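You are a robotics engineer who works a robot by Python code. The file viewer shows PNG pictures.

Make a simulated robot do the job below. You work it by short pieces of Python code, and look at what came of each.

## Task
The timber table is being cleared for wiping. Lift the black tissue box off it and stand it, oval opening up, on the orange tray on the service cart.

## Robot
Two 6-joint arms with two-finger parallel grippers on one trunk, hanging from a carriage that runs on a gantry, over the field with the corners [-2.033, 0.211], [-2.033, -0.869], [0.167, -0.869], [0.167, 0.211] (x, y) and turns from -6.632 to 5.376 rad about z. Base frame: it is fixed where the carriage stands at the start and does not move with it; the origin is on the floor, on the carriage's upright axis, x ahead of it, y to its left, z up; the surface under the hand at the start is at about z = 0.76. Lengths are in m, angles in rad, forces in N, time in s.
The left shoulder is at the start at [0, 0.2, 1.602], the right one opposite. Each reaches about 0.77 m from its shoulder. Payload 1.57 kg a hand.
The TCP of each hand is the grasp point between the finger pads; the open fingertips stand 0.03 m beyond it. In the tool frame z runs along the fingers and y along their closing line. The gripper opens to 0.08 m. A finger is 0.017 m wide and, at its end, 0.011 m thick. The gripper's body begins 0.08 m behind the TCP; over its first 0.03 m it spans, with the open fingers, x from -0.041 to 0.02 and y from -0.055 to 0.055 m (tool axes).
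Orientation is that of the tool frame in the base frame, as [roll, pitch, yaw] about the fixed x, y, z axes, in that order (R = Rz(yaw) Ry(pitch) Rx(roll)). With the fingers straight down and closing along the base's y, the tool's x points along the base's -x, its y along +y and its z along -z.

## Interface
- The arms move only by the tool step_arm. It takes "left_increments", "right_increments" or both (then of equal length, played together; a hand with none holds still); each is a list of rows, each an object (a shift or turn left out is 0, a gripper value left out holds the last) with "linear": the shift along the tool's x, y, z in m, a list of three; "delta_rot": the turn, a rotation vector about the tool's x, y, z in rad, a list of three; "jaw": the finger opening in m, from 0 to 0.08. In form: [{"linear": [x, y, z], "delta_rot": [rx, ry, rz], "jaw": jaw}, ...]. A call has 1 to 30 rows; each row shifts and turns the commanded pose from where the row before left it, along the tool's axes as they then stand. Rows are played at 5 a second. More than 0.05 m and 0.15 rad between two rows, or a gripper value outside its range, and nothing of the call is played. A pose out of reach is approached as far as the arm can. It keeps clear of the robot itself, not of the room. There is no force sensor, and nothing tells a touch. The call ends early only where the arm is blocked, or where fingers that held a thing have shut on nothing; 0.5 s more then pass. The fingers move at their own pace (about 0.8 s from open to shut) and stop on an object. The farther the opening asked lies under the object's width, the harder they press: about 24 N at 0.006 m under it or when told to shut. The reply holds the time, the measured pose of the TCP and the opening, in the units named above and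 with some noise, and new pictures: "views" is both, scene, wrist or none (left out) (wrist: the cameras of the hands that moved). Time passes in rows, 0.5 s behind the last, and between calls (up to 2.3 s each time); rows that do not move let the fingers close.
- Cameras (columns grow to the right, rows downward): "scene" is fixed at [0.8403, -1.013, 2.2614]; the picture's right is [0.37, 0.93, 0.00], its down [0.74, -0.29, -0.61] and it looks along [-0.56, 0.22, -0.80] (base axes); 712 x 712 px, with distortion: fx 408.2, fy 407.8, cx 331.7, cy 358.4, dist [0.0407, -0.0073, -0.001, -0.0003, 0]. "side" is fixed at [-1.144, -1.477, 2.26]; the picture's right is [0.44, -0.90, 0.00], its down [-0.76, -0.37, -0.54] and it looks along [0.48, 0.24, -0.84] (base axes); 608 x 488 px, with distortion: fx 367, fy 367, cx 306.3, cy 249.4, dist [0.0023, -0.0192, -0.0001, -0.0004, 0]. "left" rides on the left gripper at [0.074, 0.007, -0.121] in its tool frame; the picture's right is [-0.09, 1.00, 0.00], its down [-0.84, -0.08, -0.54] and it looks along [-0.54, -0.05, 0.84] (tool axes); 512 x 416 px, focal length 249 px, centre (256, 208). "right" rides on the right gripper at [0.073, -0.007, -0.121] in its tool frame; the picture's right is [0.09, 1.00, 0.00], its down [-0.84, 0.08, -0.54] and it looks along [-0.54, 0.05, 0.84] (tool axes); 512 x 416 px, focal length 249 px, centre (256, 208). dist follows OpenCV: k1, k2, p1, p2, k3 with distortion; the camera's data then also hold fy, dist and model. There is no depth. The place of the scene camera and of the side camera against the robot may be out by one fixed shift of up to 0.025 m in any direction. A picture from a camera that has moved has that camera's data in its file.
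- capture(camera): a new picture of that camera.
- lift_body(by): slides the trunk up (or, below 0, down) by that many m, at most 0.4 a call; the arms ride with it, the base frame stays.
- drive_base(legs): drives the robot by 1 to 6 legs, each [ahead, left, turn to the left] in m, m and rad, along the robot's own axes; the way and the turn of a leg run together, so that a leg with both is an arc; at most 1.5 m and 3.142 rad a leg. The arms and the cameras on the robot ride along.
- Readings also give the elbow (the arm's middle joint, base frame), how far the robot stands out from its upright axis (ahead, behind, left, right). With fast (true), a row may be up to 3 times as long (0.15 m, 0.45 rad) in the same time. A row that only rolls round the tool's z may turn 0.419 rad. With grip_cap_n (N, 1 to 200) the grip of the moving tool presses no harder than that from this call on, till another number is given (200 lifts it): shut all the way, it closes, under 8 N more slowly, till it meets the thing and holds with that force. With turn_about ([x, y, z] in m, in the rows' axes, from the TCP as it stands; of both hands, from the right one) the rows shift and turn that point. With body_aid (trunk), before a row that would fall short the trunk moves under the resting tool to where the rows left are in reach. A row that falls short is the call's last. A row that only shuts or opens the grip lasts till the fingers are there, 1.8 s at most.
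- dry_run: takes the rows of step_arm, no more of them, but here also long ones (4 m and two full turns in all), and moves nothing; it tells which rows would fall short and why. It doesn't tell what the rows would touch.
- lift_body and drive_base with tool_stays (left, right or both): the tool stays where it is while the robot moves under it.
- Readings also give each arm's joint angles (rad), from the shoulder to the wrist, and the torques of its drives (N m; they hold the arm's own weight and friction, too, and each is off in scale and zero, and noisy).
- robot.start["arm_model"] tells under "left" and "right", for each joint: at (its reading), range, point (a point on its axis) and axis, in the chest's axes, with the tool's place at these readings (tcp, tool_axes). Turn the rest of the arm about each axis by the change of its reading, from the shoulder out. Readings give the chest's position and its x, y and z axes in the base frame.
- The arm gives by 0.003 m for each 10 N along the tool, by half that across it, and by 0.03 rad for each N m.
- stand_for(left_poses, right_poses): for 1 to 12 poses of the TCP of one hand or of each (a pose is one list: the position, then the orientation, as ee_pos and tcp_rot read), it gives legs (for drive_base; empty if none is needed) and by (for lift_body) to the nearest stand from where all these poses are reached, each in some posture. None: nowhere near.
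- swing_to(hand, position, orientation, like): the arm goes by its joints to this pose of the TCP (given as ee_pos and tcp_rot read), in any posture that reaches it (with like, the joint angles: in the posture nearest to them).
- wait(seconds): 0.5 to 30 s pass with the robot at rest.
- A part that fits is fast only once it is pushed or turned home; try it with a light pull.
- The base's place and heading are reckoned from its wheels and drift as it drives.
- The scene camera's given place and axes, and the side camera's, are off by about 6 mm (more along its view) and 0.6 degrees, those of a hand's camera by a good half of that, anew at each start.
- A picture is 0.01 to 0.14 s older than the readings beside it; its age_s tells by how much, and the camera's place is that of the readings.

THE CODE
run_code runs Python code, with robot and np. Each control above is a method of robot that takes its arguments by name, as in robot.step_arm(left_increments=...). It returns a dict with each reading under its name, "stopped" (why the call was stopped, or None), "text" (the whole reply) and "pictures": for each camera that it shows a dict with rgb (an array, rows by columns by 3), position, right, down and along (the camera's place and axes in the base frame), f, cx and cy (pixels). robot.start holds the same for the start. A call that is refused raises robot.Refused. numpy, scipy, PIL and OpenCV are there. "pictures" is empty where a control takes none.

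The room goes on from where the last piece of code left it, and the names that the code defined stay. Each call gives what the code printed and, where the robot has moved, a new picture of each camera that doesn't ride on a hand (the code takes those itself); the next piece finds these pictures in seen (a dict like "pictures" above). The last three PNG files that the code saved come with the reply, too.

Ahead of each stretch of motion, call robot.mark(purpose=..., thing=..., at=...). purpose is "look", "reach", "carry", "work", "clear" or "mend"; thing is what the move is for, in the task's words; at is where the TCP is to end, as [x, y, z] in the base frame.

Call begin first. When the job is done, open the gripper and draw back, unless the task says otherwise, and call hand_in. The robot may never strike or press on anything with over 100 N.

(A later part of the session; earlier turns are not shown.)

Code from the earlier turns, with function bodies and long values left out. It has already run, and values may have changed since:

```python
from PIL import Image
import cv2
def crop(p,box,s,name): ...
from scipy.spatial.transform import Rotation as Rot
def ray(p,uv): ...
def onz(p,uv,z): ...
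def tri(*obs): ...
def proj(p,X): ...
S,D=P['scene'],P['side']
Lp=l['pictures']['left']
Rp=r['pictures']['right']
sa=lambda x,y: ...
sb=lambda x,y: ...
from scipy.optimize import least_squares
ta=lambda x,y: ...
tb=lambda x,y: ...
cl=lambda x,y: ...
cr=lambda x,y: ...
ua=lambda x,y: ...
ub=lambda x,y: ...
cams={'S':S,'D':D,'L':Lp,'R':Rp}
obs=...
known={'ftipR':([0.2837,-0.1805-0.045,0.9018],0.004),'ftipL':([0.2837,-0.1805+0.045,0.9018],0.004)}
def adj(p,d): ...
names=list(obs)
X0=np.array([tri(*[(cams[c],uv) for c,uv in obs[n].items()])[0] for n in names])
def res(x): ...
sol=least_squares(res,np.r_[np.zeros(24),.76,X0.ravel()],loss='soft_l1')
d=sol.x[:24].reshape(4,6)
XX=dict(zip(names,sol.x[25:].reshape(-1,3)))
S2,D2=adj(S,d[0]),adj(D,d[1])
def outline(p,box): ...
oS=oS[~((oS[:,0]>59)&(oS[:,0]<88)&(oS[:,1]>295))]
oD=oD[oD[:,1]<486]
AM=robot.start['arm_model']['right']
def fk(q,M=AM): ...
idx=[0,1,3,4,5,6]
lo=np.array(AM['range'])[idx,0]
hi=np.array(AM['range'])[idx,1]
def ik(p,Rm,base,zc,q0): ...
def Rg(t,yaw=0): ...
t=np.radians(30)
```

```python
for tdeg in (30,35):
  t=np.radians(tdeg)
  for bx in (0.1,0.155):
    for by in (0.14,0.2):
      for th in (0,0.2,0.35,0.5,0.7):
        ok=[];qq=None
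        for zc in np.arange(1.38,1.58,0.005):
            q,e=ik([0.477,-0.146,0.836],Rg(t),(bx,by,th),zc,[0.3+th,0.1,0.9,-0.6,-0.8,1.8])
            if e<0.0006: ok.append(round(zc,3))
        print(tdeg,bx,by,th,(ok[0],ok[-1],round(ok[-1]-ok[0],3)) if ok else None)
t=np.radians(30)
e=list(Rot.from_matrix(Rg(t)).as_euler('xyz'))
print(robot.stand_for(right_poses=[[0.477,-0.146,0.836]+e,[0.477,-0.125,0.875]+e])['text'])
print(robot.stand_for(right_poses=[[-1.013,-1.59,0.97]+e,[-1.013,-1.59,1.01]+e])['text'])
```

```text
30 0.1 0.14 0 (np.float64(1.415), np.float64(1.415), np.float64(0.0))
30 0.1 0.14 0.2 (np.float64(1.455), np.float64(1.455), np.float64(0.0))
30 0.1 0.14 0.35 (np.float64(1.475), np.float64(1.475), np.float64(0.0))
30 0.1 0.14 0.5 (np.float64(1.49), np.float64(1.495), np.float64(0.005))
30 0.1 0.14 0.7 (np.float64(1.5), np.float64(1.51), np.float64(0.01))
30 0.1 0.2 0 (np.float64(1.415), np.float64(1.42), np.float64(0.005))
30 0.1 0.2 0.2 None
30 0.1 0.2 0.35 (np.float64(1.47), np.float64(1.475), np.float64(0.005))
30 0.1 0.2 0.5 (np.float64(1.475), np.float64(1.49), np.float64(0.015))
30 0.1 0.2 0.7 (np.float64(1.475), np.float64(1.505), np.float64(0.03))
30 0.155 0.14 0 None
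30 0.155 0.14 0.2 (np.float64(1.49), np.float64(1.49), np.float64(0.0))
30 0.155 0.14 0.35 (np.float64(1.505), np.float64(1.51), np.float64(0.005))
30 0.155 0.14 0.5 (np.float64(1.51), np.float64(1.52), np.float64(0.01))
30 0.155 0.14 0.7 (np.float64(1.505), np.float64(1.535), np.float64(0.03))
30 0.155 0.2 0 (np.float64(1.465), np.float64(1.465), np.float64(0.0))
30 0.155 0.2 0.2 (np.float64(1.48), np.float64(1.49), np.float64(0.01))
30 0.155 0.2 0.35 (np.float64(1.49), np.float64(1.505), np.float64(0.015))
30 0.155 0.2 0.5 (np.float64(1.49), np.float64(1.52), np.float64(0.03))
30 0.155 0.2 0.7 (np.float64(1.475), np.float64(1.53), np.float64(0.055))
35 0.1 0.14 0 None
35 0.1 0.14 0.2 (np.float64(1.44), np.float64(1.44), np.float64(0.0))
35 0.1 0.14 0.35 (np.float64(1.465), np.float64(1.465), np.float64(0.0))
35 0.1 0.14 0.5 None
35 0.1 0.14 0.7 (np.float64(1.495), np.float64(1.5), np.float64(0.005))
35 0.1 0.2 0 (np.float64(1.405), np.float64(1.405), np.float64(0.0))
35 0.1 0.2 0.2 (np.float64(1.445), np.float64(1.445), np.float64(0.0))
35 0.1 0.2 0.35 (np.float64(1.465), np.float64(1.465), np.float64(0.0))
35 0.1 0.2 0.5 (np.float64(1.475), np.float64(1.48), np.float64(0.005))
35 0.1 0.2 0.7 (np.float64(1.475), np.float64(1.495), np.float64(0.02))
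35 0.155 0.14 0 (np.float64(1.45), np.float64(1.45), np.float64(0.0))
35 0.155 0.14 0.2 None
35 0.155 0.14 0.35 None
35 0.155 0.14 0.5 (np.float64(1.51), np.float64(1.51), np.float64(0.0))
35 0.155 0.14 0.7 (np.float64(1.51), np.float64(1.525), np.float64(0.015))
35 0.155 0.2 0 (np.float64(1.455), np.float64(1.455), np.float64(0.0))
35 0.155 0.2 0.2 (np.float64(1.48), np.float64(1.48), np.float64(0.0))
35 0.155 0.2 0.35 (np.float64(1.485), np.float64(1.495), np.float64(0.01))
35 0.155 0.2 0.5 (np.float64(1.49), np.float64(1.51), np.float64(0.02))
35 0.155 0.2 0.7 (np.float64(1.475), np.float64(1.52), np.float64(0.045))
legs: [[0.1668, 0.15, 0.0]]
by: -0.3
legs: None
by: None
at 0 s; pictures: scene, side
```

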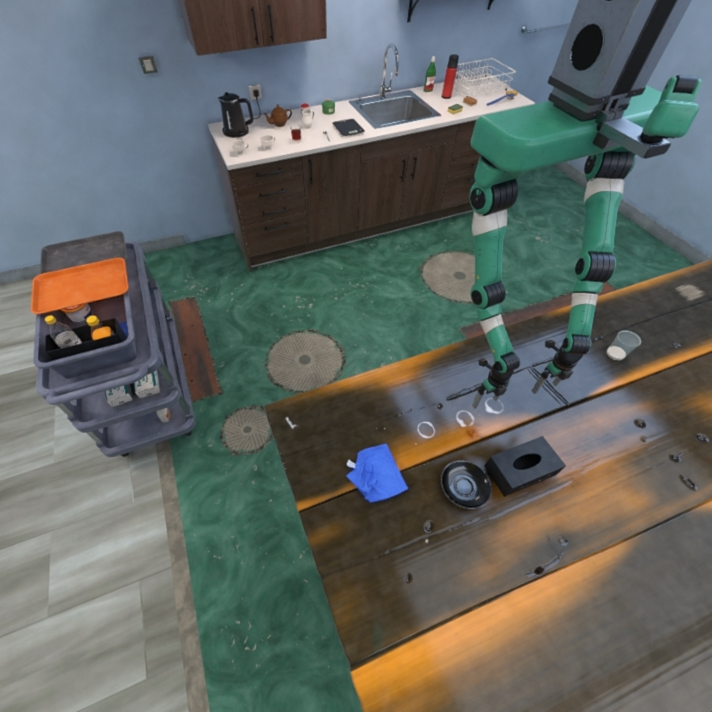

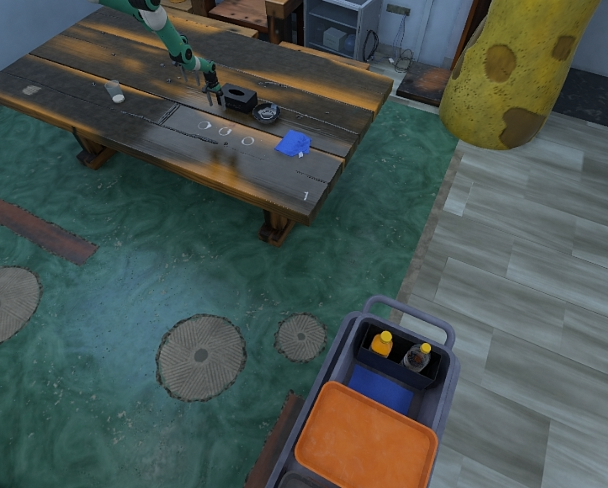

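```python
t=np.radians(30)
def pose(rd,h='right'): return np.array(rd[h+'_ee_pos']),Rot.from_euler('xyz',rd[h+'_tcp_rot']).as_matrix()
def rows_from(p0,R0,poses,jaws=None):
    out=[]
    for i,(p,Rm) in enumerate(poses):
        row={'linear':[float(v) for v in R0.T@(p-p0)],'delta_rot':[float(v) for v in Rot.from_matrix(R0.T@Rm).as_rotvec()]}
        if jaws is not None and jaws[i] is not None: row['jaw']=float(jaws[i])
        out.append(row);p0,R0=p,Rm
    return out
def world(q6,base,zc):
    q=np.zeros(7);q[idx]=q6;a,b=fk(q);B=Rot.from_euler('z',base[2]).as_matrix();return B@a+[base[0],base[1],zc],B@b
def ease(n):
    v=np.minimum(1,np.minimum(np.arange(1,n+1),np.arange(n,0,-1))/3);return np.cumsum(v)/v.sum()
B1=(0.158,0.195,0.75)
for z in (0.825,0.835,0.86,0.885,0.895): print(z,*ik([0.477,-0.147,z],Rg(t),B1,1.52,[1.1,0.1,0.9,-0.6,-0.8,1.5]))
qh,_=ik([0.477,-0.147,0.885],Rg(t),B1,1.52,[1.1,0.1,0.9,-0.6,-0.8,1.5])
qg,_=ik([0.477,-0.147,0.835],Rg(t),B1,1.52,qh)
q0=np.array(robot.start['right_joint angles'])[idx]
p0,R0=pose(robot.start);B0=(0,0,0)
path=[world(q0+(qh-q0)*s,B0,1.6013) for s in ease(20)]
for s in ease(20)[::2]: print(world(q0+(qh-q0)*s,B1,1.6013)[0])
rows=rows_from(p0,R0,path+[world(qg,B0,1.6013)])
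print(max(np.linalg.norm(x['linear']) for x in rows),max(np.linalg.norm(x['delta_rot']) for x in rows))
print(robot.dry_run(right_increments=rows)['text'])
B2=(-0.99,-0.862,0.1)
qp,e=ik([-0.97,-1.585,1.10],Rg(t),B2,1.61,[1.57,0.6,0.8,0,-0.8,0]);print(qp,e)
path2=[world(qg+(qp-qg)*s,B0,1.6013) for s in np.linspace(0,1,9)]
print(robot.dry_run(right_increments=rows_from(p0,R0,path+path2))['text'])
for s in np.linspace(0,1,9):
    a,b=world(qh+(qp-qh)*s,B2,1.61);print(a,np.degrees(Rot.from_matrix(b@Rg(t).T).as_rotvec()))
```

```text
0.825 [ 1.1782  0.1766  0.4693 -0.9074 -0.6153  1.893 ] 0.0
0.835 [ 1.1782  0.0902  0.6835 -0.7834 -0.7003  1.7365] 0.0
0.86 [ 1.1782 -0.0211  0.9842 -0.6547 -0.8433  1.5576] 0.0
0.885 [ 1.1782 -0.0902  1.1948 -0.5893 -0.9584  1.4526] 0.0
0.895 [ 1.1953 -0.1125  1.2457 -0.5769 -0.9599  1.4177] 0.0064
[0.4944 0.2504 0.9303]
[0.5195 0.2157 0.9296]
[0.5426 0.1703 0.9298]
[0.5576 0.1222 0.9313]
[0.5642 0.0726 0.934 ]
[0.5623 0.0232 0.9379]
[ 0.5521 -0.0248  0.9431]
[ 0.534  -0.07    0.9496]
[ 0.5087 -0.1111  0.9573]
[ 0.4827 -0.1414  0.9647]
0.04999865897417668 0.13127713973880561
every row is in reach
[ 1.6707  0.5477  0.8473  0.0001 -0.8713 -0.0001] 0.0
every row is in reach
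[-0.943  -1.3273  0.975 ] [ -0.0001  -0.0002 -37.2421]
[-0.9336 -1.3556  0.9793] [  2.4911   0.1536 -33.182 ]
[-0.9272 -1.386   0.9867] [  4.3185  -0.0086 -28.8267]
[-0.9242 -1.4182  0.9975] [  5.4241  -0.3517 -24.2359]
[-0.9251 -1.4516  1.0115] [  5.7773  -0.7364 -19.4729]
[-0.93   -1.4857  1.0289] [  5.3755  -1.0235 -14.6033]
[-0.9391 -1.5197  1.0494] [ 4.2424 -1.0785 -9.6926]
[-0.9525 -1.553   1.0732] [ 2.4268 -0.7753 -4.8047]
[-0.97  -1.585  1.1  ] [-0. -0.  0.]
at 0 s; pictures: scene, side
```

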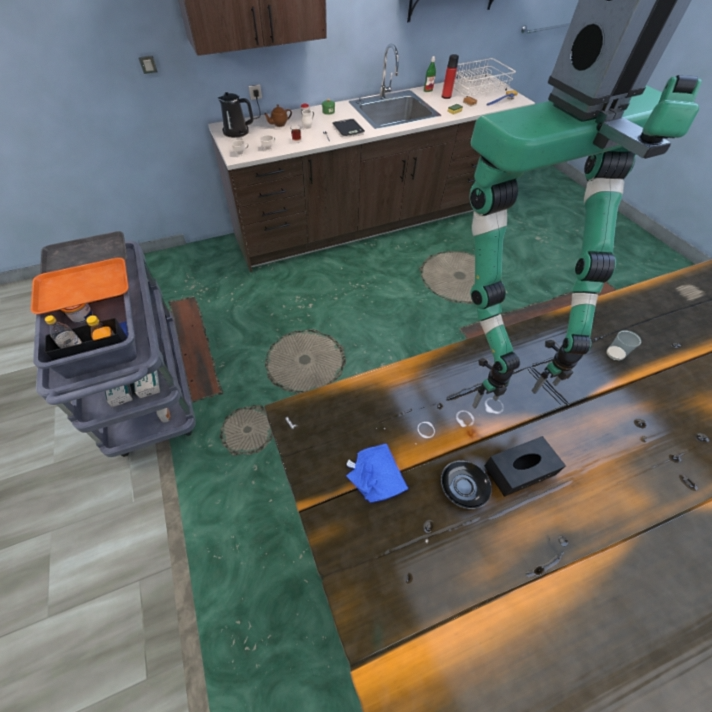

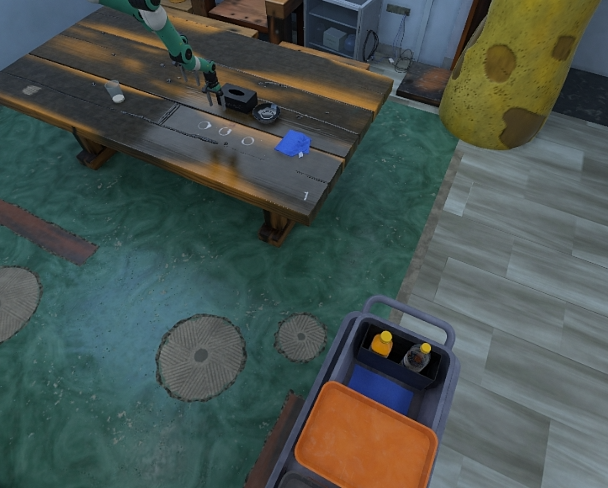

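```python
def leg(b0,b1):
    th=b1[2]-b0[2];c,s=np.cos(b0[2]),np.sin(b0[2]);dv=np.array([[c,s],[-s,c]])@(np.array(b1[:2])-b0[:2])
    V=np.eye(2) if abs(th)<1e-6 else np.array([[np.sin(th),-(1-np.cos(th))],[1-np.cos(th),np.sin(th)]])/th
    return [float(v) for v in np.linalg.solve(V,dv)]+[float(th)]
lg=leg(robot.start['robot x, y, heading'],B1);print(lg)
robot.mark(purpose='reach',thing='black tissue box',at=[0.477,-0.147,0.835])
rd=robot.drive_base(legs=[lg]);print(rd['text'])
```

```text
[0.22566365570083194, 0.12859882104308273, 0.749]
time_s: 2.5
left_ee_pos: [0.3963, 0.4393, 0.9985]
left_tcp_rot: [3.141, -0.003, -2.394]
left_grip_width: 0.0801
left_joint angles: [-0.501, 0.777, 0.0, 0.04, 0.0, -0.819, 0.501]
left_joint torques: [-0.5, 11.41, 0.84, 1.84, -0.22, -0.07, -0.08]
left_elbow: [0.2505, 0.3999, 1.4084]
right_ee_pos: [0.4905, 0.2592, 0.9309]
right_tcp_rot: [-3.141, -0.001, -2.395]
right_grip_width: 0.0801
right_joint angles: [-0.068, 0.262, 0.0, 0.7, 0.0, -0.96, 0.068]
right_joint torques: [-0.84, 5.44, 0.46, 3.68, 0.11, 0.12, 0.04]
right_elbow: [0.3691, 0.133, 1.3195]
trunk travel left (down, up): [-0.602, 0.034]
robot x, y, heading: [0.1606, 0.198, 0.743]
stands out: [0.388, 0.094, 0.285, 0.267]
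chest position: [0.1589, 0.1993, 1.6028]
chest axes: [[0.7334, 0.6798, -0.0001], [-0.6798, 0.7334, 0.0], [0.0001, 0.0001, 1.0]]
at 2 s; pictures: scene, side
```

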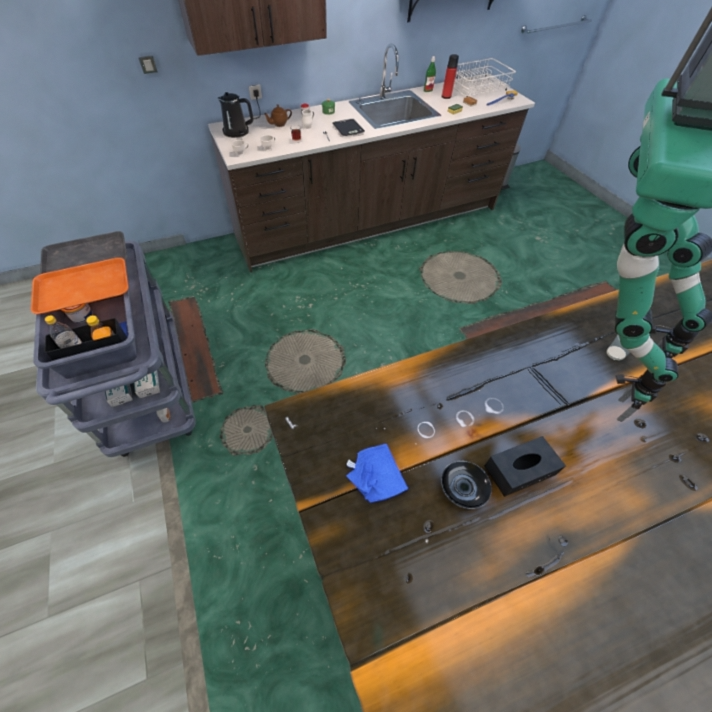

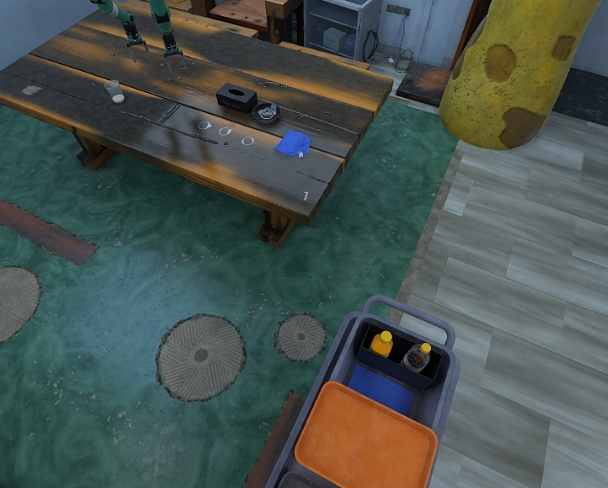

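```python
def base_of(rd):
    c=rd['chest position'];a=rd['chest axes'][0];return (c[0],c[1],float(np.arctan2(a[1],a[0]))),c[2]
Bc,zc=base_of(rd)
ph=np.array([0.477,-0.147,0.962])
qh,e=ik(ph,Rg(t),Bc,zc,qh);print(qh,e)
q0=np.array(rd['right_joint angles'])[idx]
p0,R0=world(q0,Bc,zc);print(p0,pose(rd)[0],Rot.from_matrix(R0@pose(rd)[1].T).as_rotvec())
path=[]
for s in ease(19):
    q=q0+(qh-q0)*s;q[4]+=0.02*np.sin(np.pi*s);path.append(world(q,Bc,zc))
rows=rows_from(p0,R0,path,[None]*8+[0.07]*11)
dr=robot.dry_run(right_increments=rows)['text'];print(dr)
if 'every row is in reach' in dr:
    robot.mark(purpose='reach',thing='black tissue box',at=[0.477,-0.147,0.835])
    rd=robot.step_arm(right_increments=rows,views='wrist');print(rd['text'])
    W1=rd['pictures']['right'];crop(W1,(0,0,512,416),2,'a.png')
```

```text
[ 1.1946 -0.0723  1.146  -0.6005 -0.9234  1.4568] 0.0
[0.4899 0.2604 0.9321] [0.4905 0.2592 0.9309] [ 0.0024 -0.0017  0.0008]
every row is in reach
time_s: 6.7
left_ee_pos: [0.3965, 0.4397, 0.9985]
left_tcp_rot: [3.139, -0.003, -2.391]
left_grip_width: 0.0801
left_joint angles: [-0.501, 0.775, 0.0, 0.04, 0.0, -0.819, 0.501]
left_joint torques: [-0.16, 11.24, 0.84, 1.84, -0.2, -0.1, -0.13]
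left_elbow: [0.2505, 0.3999, 1.4084]
right_ee_pos: [0.4784, -0.1494, 0.9612]
right_tcp_rot: [3.141, 0.523, 1.573]
right_grip_width: 0.0701
right_joint angles: [1.201, -0.072, 0.0, 1.147, -0.599, -0.922, 1.449]
right_joint torques: [-1.1, 2.51, 0.48, 4.32, -0.54, 0.0, 0.11]
right_elbow: [0.3081, 0.0478, 1.3007]
right joints allow a turn about the tool's z of: [1.571, -4.363]
trunk travel left (down, up): [-0.602, 0.034]
robot x, y, heading: [0.1608, 0.1983, 0.745]
stands out: [0.388, 0.094, 0.285, 0.519]
chest position: [0.1591, 0.1996, 1.6028]
chest axes: [[0.7331, 0.6801, 0.0], [-0.6801, 0.7331, 0.0], [0.0, 0.0, 1.0]]
at 7 s; pictures: scene, side, a.png
```

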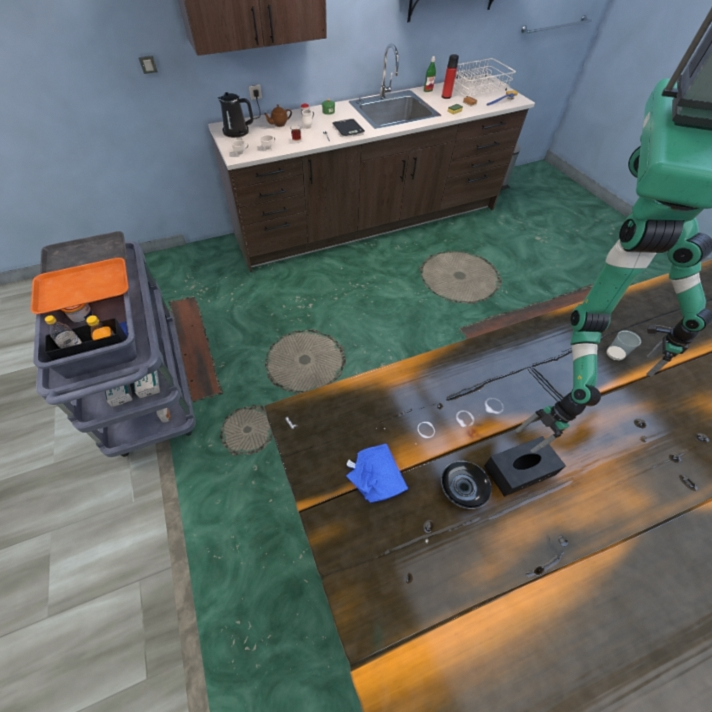

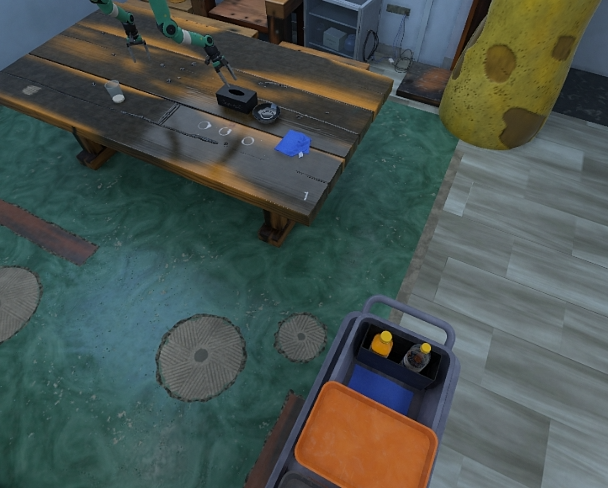

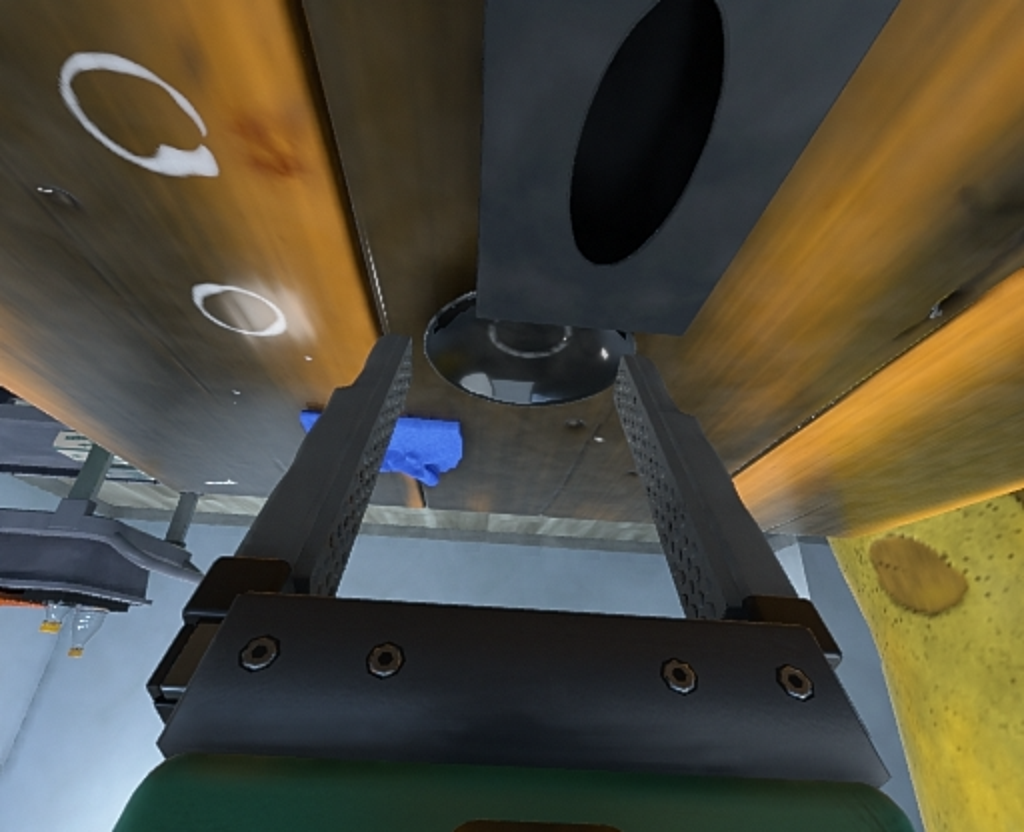

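```python
h2=lambda x,y:((x+.5)/2-.5,(y+.5)/2-.5)
for z in (0.838,0.843,0.848):
    print(z,'corners',onz(W1,h2(476,317),z),onz(W1,h2(684,334),z),'edges',onz(W1,h2(486,2),z),onz(W1,h2(898,2),z))
    print('  oval',np.array([onz(W1,h2(*a),z)[:2] for a in [(660,2),(610,68),(583,130),(570,205),(603,264),(660,228),(700,155),(724,50),(716,2)]]).tolist().__repr__()[:0],*[onz(W1,h2(*a),z)[:2] for a in [(660,2),(610,68),(583,130),(570,205),(603,264),(660,228),(700,155),(724,50),(716,2)]])
print('dot2',onz(W1,h2(308,358),.76),'ring1',onz(W1,h2(239,311),.76),'one',onz(W1,h2(206,483),.76))
print('caps',proj(W1,[XX['cap1'],XX['cap2']])*2,'tray',proj(W1,[[-0.825,-1.45,0.915],[-0.825,-1.75,0.915]])*2)
g=(255*(W1['rgb']/255.)**0.4).astype(np.uint8)
Image.fromarray(g[0:220,200:460]).resize((1040,880),Image.BICUBIC).save('a.png')
crop(W1,(0,230,120,340),8,'b.png')
```

```text
0.838 corners [ 0.4587 -0.2682  0.838 ] [ 0.5879 -0.267   0.838 ] edges [ 0.4593 -0.1073  0.838 ] [ 0.5881 -0.0943  0.838 ]
  oval  [ 0.5147 -0.1017] [ 0.5039 -0.1224] [ 0.499  -0.1457] [ 0.5004 -0.1812] [ 0.5242 -0.2154] [ 0.5453 -0.189 ] [ 0.5486 -0.1508] [ 0.5408 -0.1128] [ 0.5322 -0.1   ]
0.843 corners [ 0.459  -0.2619  0.843 ] [ 0.5848 -0.2607  0.843 ] edges [ 0.4596 -0.1052  0.843 ] [ 0.585  -0.0925  0.843 ]
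  oval  [ 0.5135 -0.0997] [ 0.503  -0.1199] [ 0.4983 -0.1425] [ 0.4996 -0.1771] [ 0.5228 -0.2104] [ 0.5433 -0.1847] [ 0.5466 -0.1475] [ 0.539  -0.1105] [ 0.5305 -0.098 ]
0.848 corners [ 0.4593 -0.2556  0.848 ] [ 0.5818 -0.2544  0.848 ] edges [ 0.4599 -0.103   0.848 ] [ 0.5819 -0.0907  0.848 ]
  oval  [ 0.5123 -0.0977] [ 0.5021 -0.1173] [ 0.4975 -0.1394] [ 0.4988 -0.173 ] [ 0.5214 -0.2055] [ 0.5414 -0.1805] [ 0.5445 -0.1443] [ 0.5371 -0.1082] [ 0.5289 -0.0961]
dot2 [ 0.288  -0.4546  0.76  ] ring1 [ 0.2476 -0.3873  0.76  ] one [-0.007  -0.8871  0.76  ]
caps [[ 45.6846 632.6884]
 [ 71.5732 656.6671]] tray [[-44.8172 593.4337]
 [ 44.9344 607.0316]]
at 7 s; pictures: a.png, b.png
```

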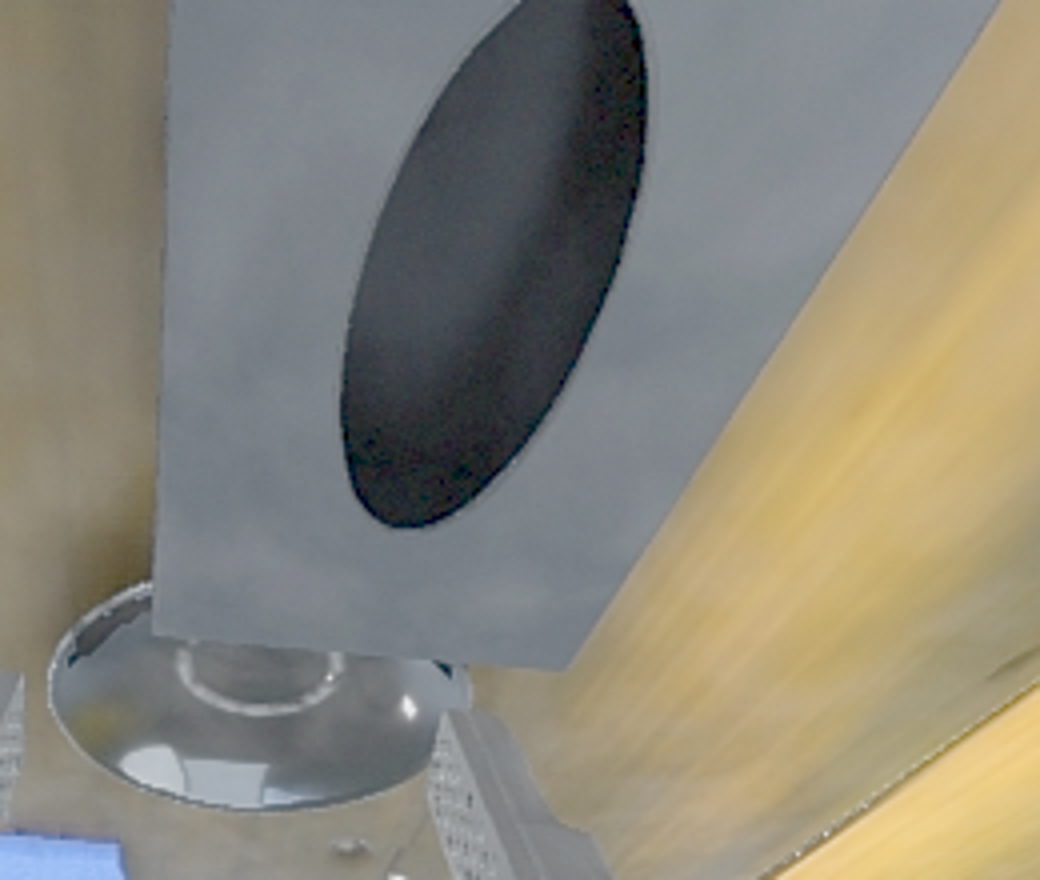

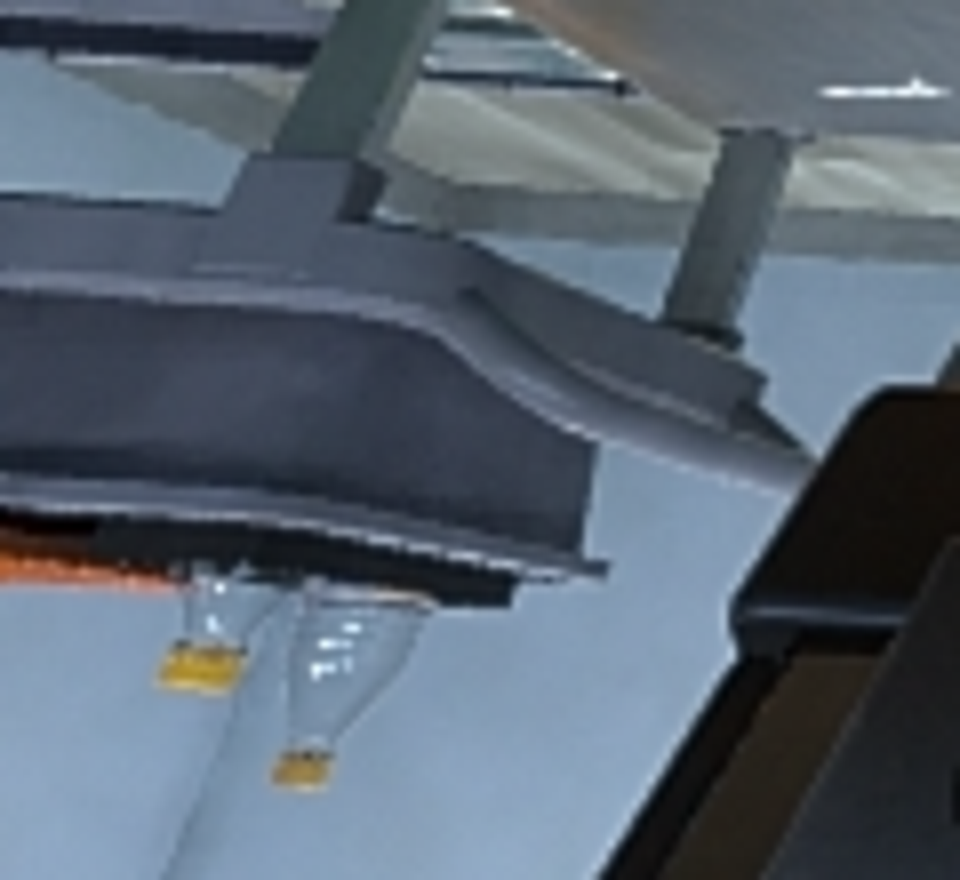

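```python
robot.mark(purpose='reach',thing='black tissue box',at=[0.4785,-0.15,0.835])
rd=robot.lift_body(by=-0.082);print(rd['text'])
W2=robot.capture(camera='right')['pictures']['right'];crop(W2,(0,0,512,416),2,'a.png')
```

```text
time_s: 8.2
left_ee_pos: [0.3968, 0.44, 0.9182]
left_tcp_rot: [3.138, -0.002, -2.395]
left_grip_width: 0.0801
left_joint angles: [-0.501, 0.778, 0.0, 0.038, 0.0, -0.819, 0.501]
left_joint torques: [-0.18, 10.92, 0.82, 1.97, -0.14, -0.2, -0.18]
left_elbow: [0.2549, 0.4025, 1.3284]
right_ee_pos: [0.477, -0.1481, 0.8809]
right_tcp_rot: [-3.14, 0.523, 1.573]
right_grip_width: 0.0701
right_joint angles: [1.203, -0.073, 0.0, 1.152, -0.599, -0.923, 1.445]
right_joint torques: [-1.14, 3.47, 0.5, 3.69, -0.54, 0.24, 0.12]
right_elbow: [0.3076, 0.0459, 1.2177]
trunk travel left (down, up): [-0.52, 0.116]
robot x, y, heading: [0.1608, 0.1983, 0.745]
stands out: [0.389, 0.094, 0.285, 0.518]
chest position: [0.1595, 0.1994, 1.5199]
chest axes: [[0.7331, 0.6801, 0.0], [-0.6801, 0.7331, 0.0], [0.0, 0.0, 1.0]]
at 8 s; pictures: scene, side, a.png
```

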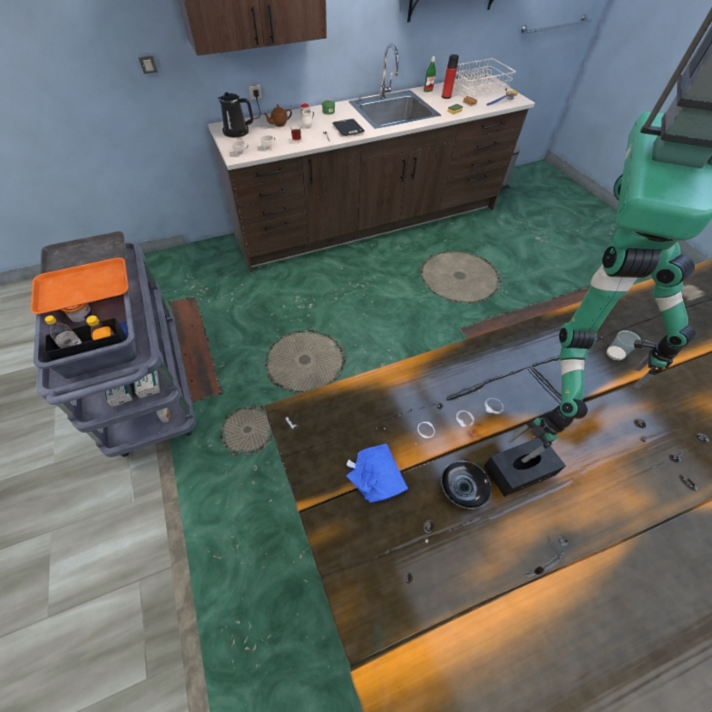

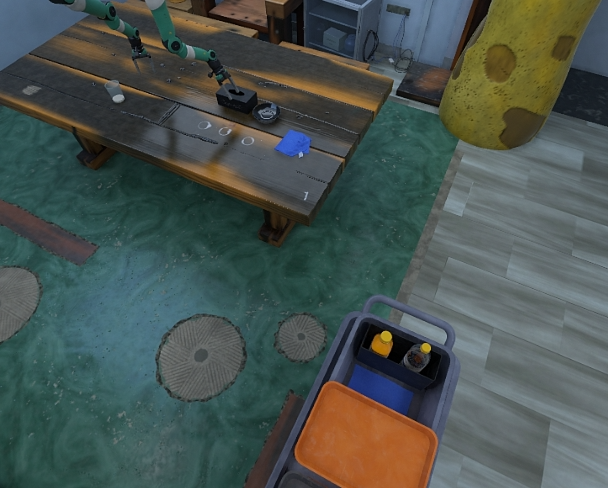

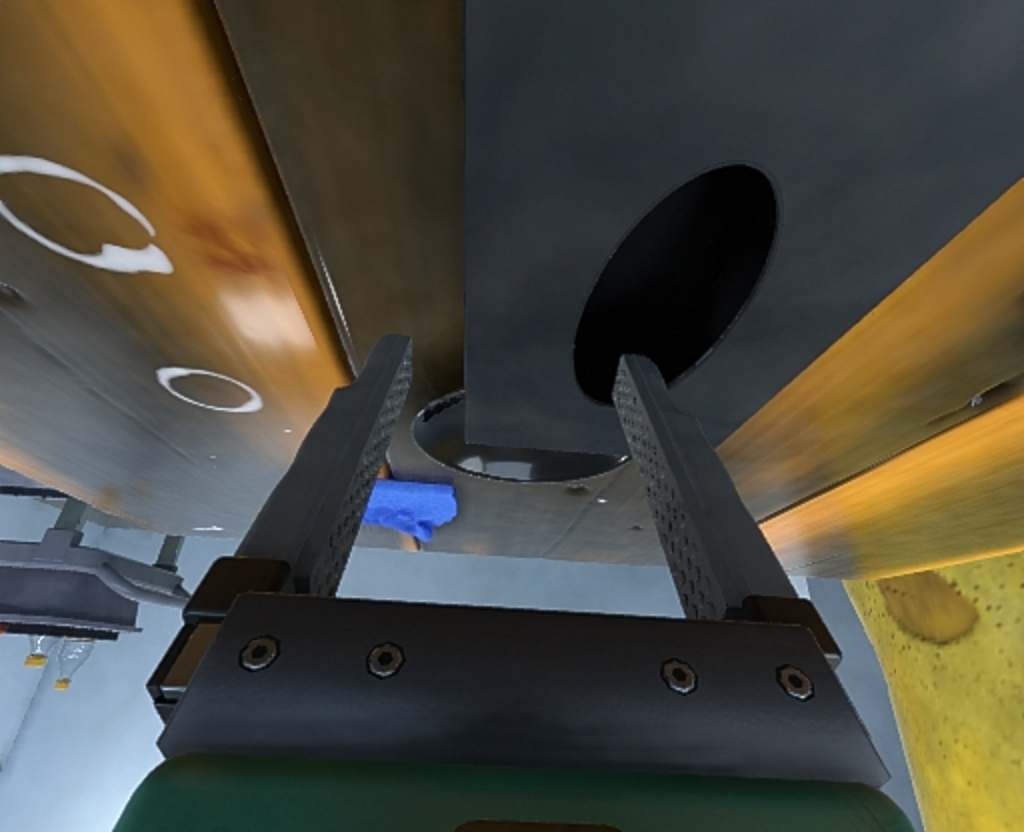

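```python
c,e=tri((W1,h2(476,317)),(W2,h2(465,443)));print(c,e)
for z in (0.843,c[2]):
    ov=np.array([onz(W2,h2(*a),z)[:2] for a in [(742,164),(690,180),(640,222),(597,282),(574,350),(585,393),(603,403),(680,377),(725,331),(760,275),(778,215),(768,177)]],np.float32)
    print(z,cv2.fitEllipse(ov*1000),onz(W2,h2(465,2),z),onz(W2,h2(465,443),z),onz(W2,h2(1022,178),z))
p0,R0=pose(rd)
print('tips',proj(W2,[p0+R0@[0,-.035,.03],p0+R0@[0,.035,.03]])*2)
pg=np.array([0.478,-0.150,0.836])
rows=rows_from(p0,R0,[(p0+(pg-p0)*s,R0) for s in ease(6)])
print(robot.dry_run(right_increments=rows)['text'])
```

```text
[ 0.4593 -0.2607  0.8439] [0.0002, 0.0002]
0.843 ((522.4256591796875, -152.87478637695312), (48.73606491088867, 114.8227767944336), 179.3087615966797) [ 0.4602 -0.071   0.843 ] [ 0.4594 -0.2629  0.843 ] [ 0.5858 -0.0916  0.843 ]
0.8439487024715416 ((521.9478759765625, -151.7192840576172), (48.293601989746094, 113.78035736083984), 179.3087615966797) [ 0.4603 -0.0706  0.8439] [ 0.4595 -0.2607  0.8439] [ 0.5847 -0.091   0.8439]
tips [[406.8246 348.4856]
 [617.1724 365.9002]]
every row is in reach
at 8 s; pictures: scene, side
```

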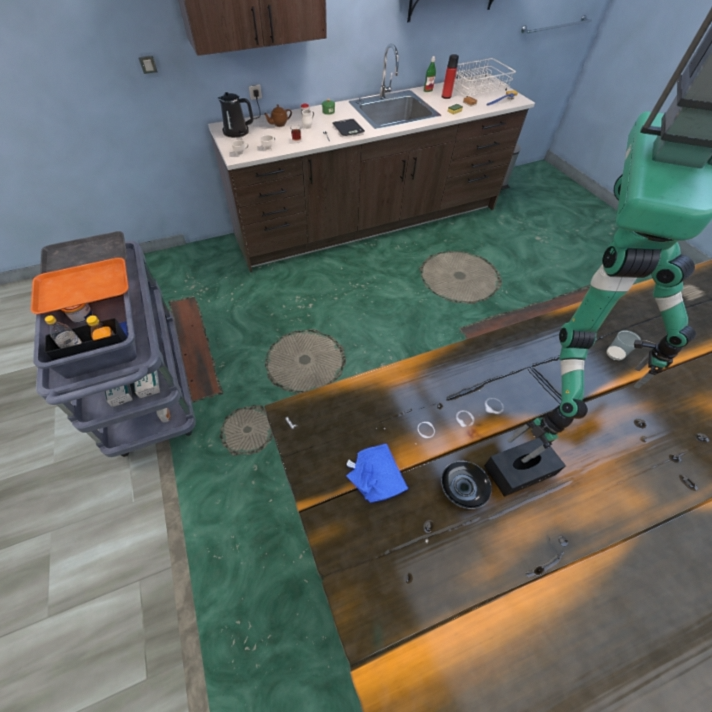

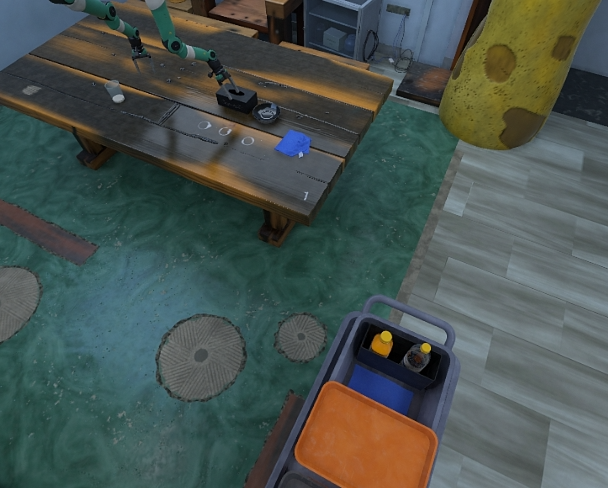

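```python
pg=np.array([0.4782,-0.1525,0.836])
rows=rows_from(p0,R0,[(p0+(pg-p0)*s,R0) for s in ease(6)])+[{'linear':[0,0,0]},{'jaw':0.0}]
robot.mark(purpose='reach',thing='black tissue box',at=pg.tolist())
rd=robot.step_arm(right_increments=rows,views='wrist');print(rd['text'])
W3=rd['pictures']['right'];crop(W3,(0,0,512,416),2,'a.png');rdg=rd
```

```text
time_s: 10.6
left_ee_pos: [0.3965, 0.4399, 0.918]
left_tcp_rot: [3.139, -0.002, -2.392]
left_grip_width: 0.0801
left_joint angles: [-0.501, 0.775, 0.0, 0.045, 0.0, -0.822, 0.501]
left_joint torques: [-0.38, 11.23, 0.78, 1.91, -0.12, -0.14, -0.15]
left_elbow: [0.253, 0.4015, 1.3261]
right_ee_pos: [0.4787, -0.1524, 0.8351]
right_tcp_rot: [-3.139, 0.524, 1.572]
right_grip_width: 0.0383
right_joint angles: [1.218, 0.115, 0.0, 0.644, -0.801, -0.668, 1.717]
right_joint torques: [-1.68, 4.19, 0.47, 3.11, -0.49, -0.18, 0.24]
right_elbow: [0.3601, 0.0205, 1.2221]
right joints allow a turn about the tool's z of: [1.222, -4.712]
trunk travel left (down, up): [-0.52, 0.116]
robot x, y, heading: [0.1608, 0.1983, 0.745]
stands out: [0.388, 0.094, 0.285, 0.511]
chest position: [0.1595, 0.1994, 1.52]
chest axes: [[0.7331, 0.6801, 0.0], [-0.6801, 0.7331, 0.0], [0.0, 0.0, 1.0]]
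at 11 s; pictures: scene, side, a.png
```

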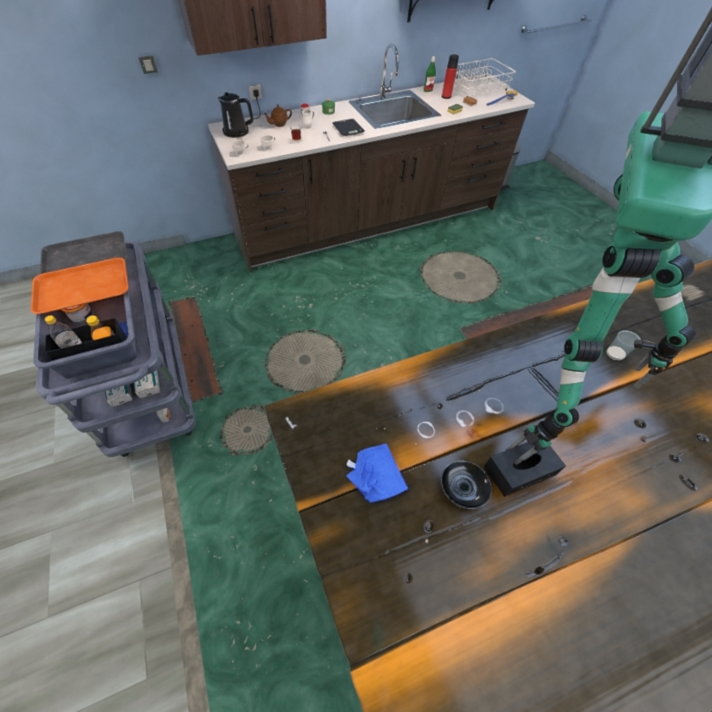

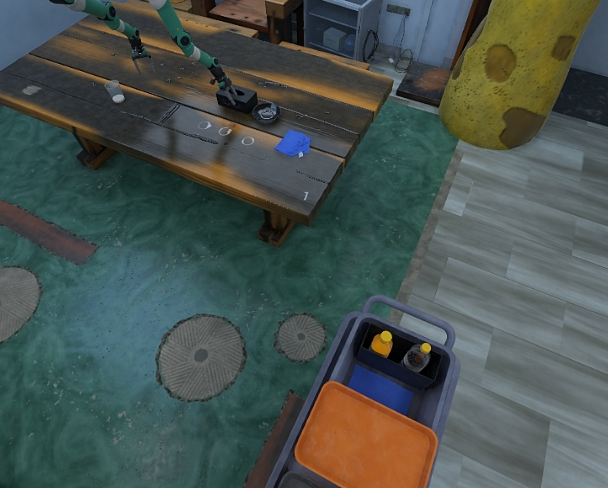

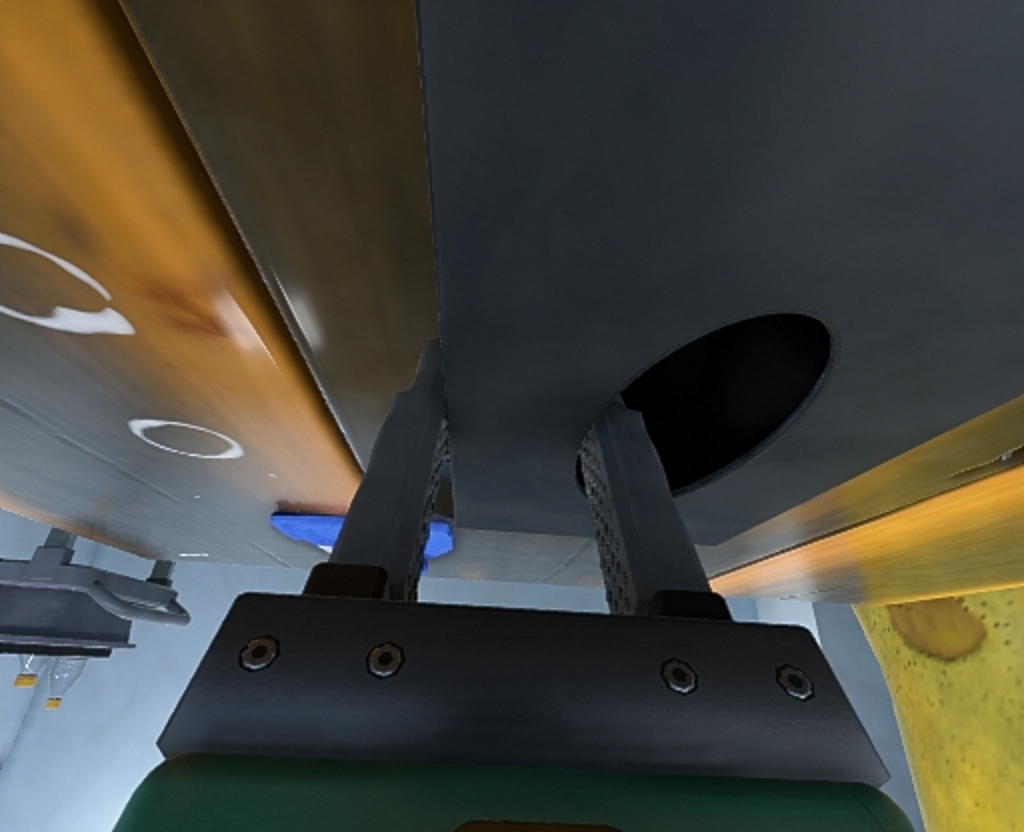

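```python
robot.mark(purpose='carry',thing='black tissue box',at=[-1.012,-1.59,0.972])
rd=robot.lift_body(by=0.105);print(rd['text'])
W4=robot.capture(camera='right')['pictures']['right'];crop(W4,(0,0,512,416),2,'a.png')
s_=robot.capture(camera='side')['pictures']['side'];crop(s_,(170,30,310,140),7,'b.png')
```

```text
time_s: 12.5
left_ee_pos: [0.3957, 0.4388, 1.0215]
left_tcp_rot: [3.139, -0.002, -2.392]
left_grip_width: 0.0801
left_joint angles: [-0.501, 0.77, 0.0, 0.051, 0.0, -0.824, 0.501]
left_joint torques: [-0.6, 11.36, 0.86, 1.96, -0.15, -0.2, -0.13]
left_elbow: [0.2552, 0.4023, 1.4291]
right_ee_pos: [0.4782, -0.1528, 0.9402]
right_tcp_rot: [-3.137, 0.523, 1.576]
right_grip_width: 0.0384
right_joint angles: [1.218, 0.115, 0.0, 0.646, -0.801, -0.672, 1.717]
right_joint torques: [-0.82, 4.35, 0.51, 3.76, -0.43, -0.09, 0.11]
right_elbow: [0.3545, 0.023, 1.3281]
trunk travel left (down, up): [-0.625, 0.011]
robot x, y, heading: [0.1608, 0.1983, 0.745]
stands out: [0.388, 0.094, 0.285, 0.511]
chest position: [0.1592, 0.2002, 1.6249]
chest axes: [[0.7331, 0.6801, 0.0], [-0.6801, 0.7331, 0.0002], [0.0001, -0.0001, 1.0]]
at 13 s; pictures: scene, side, a.png, b.png
```

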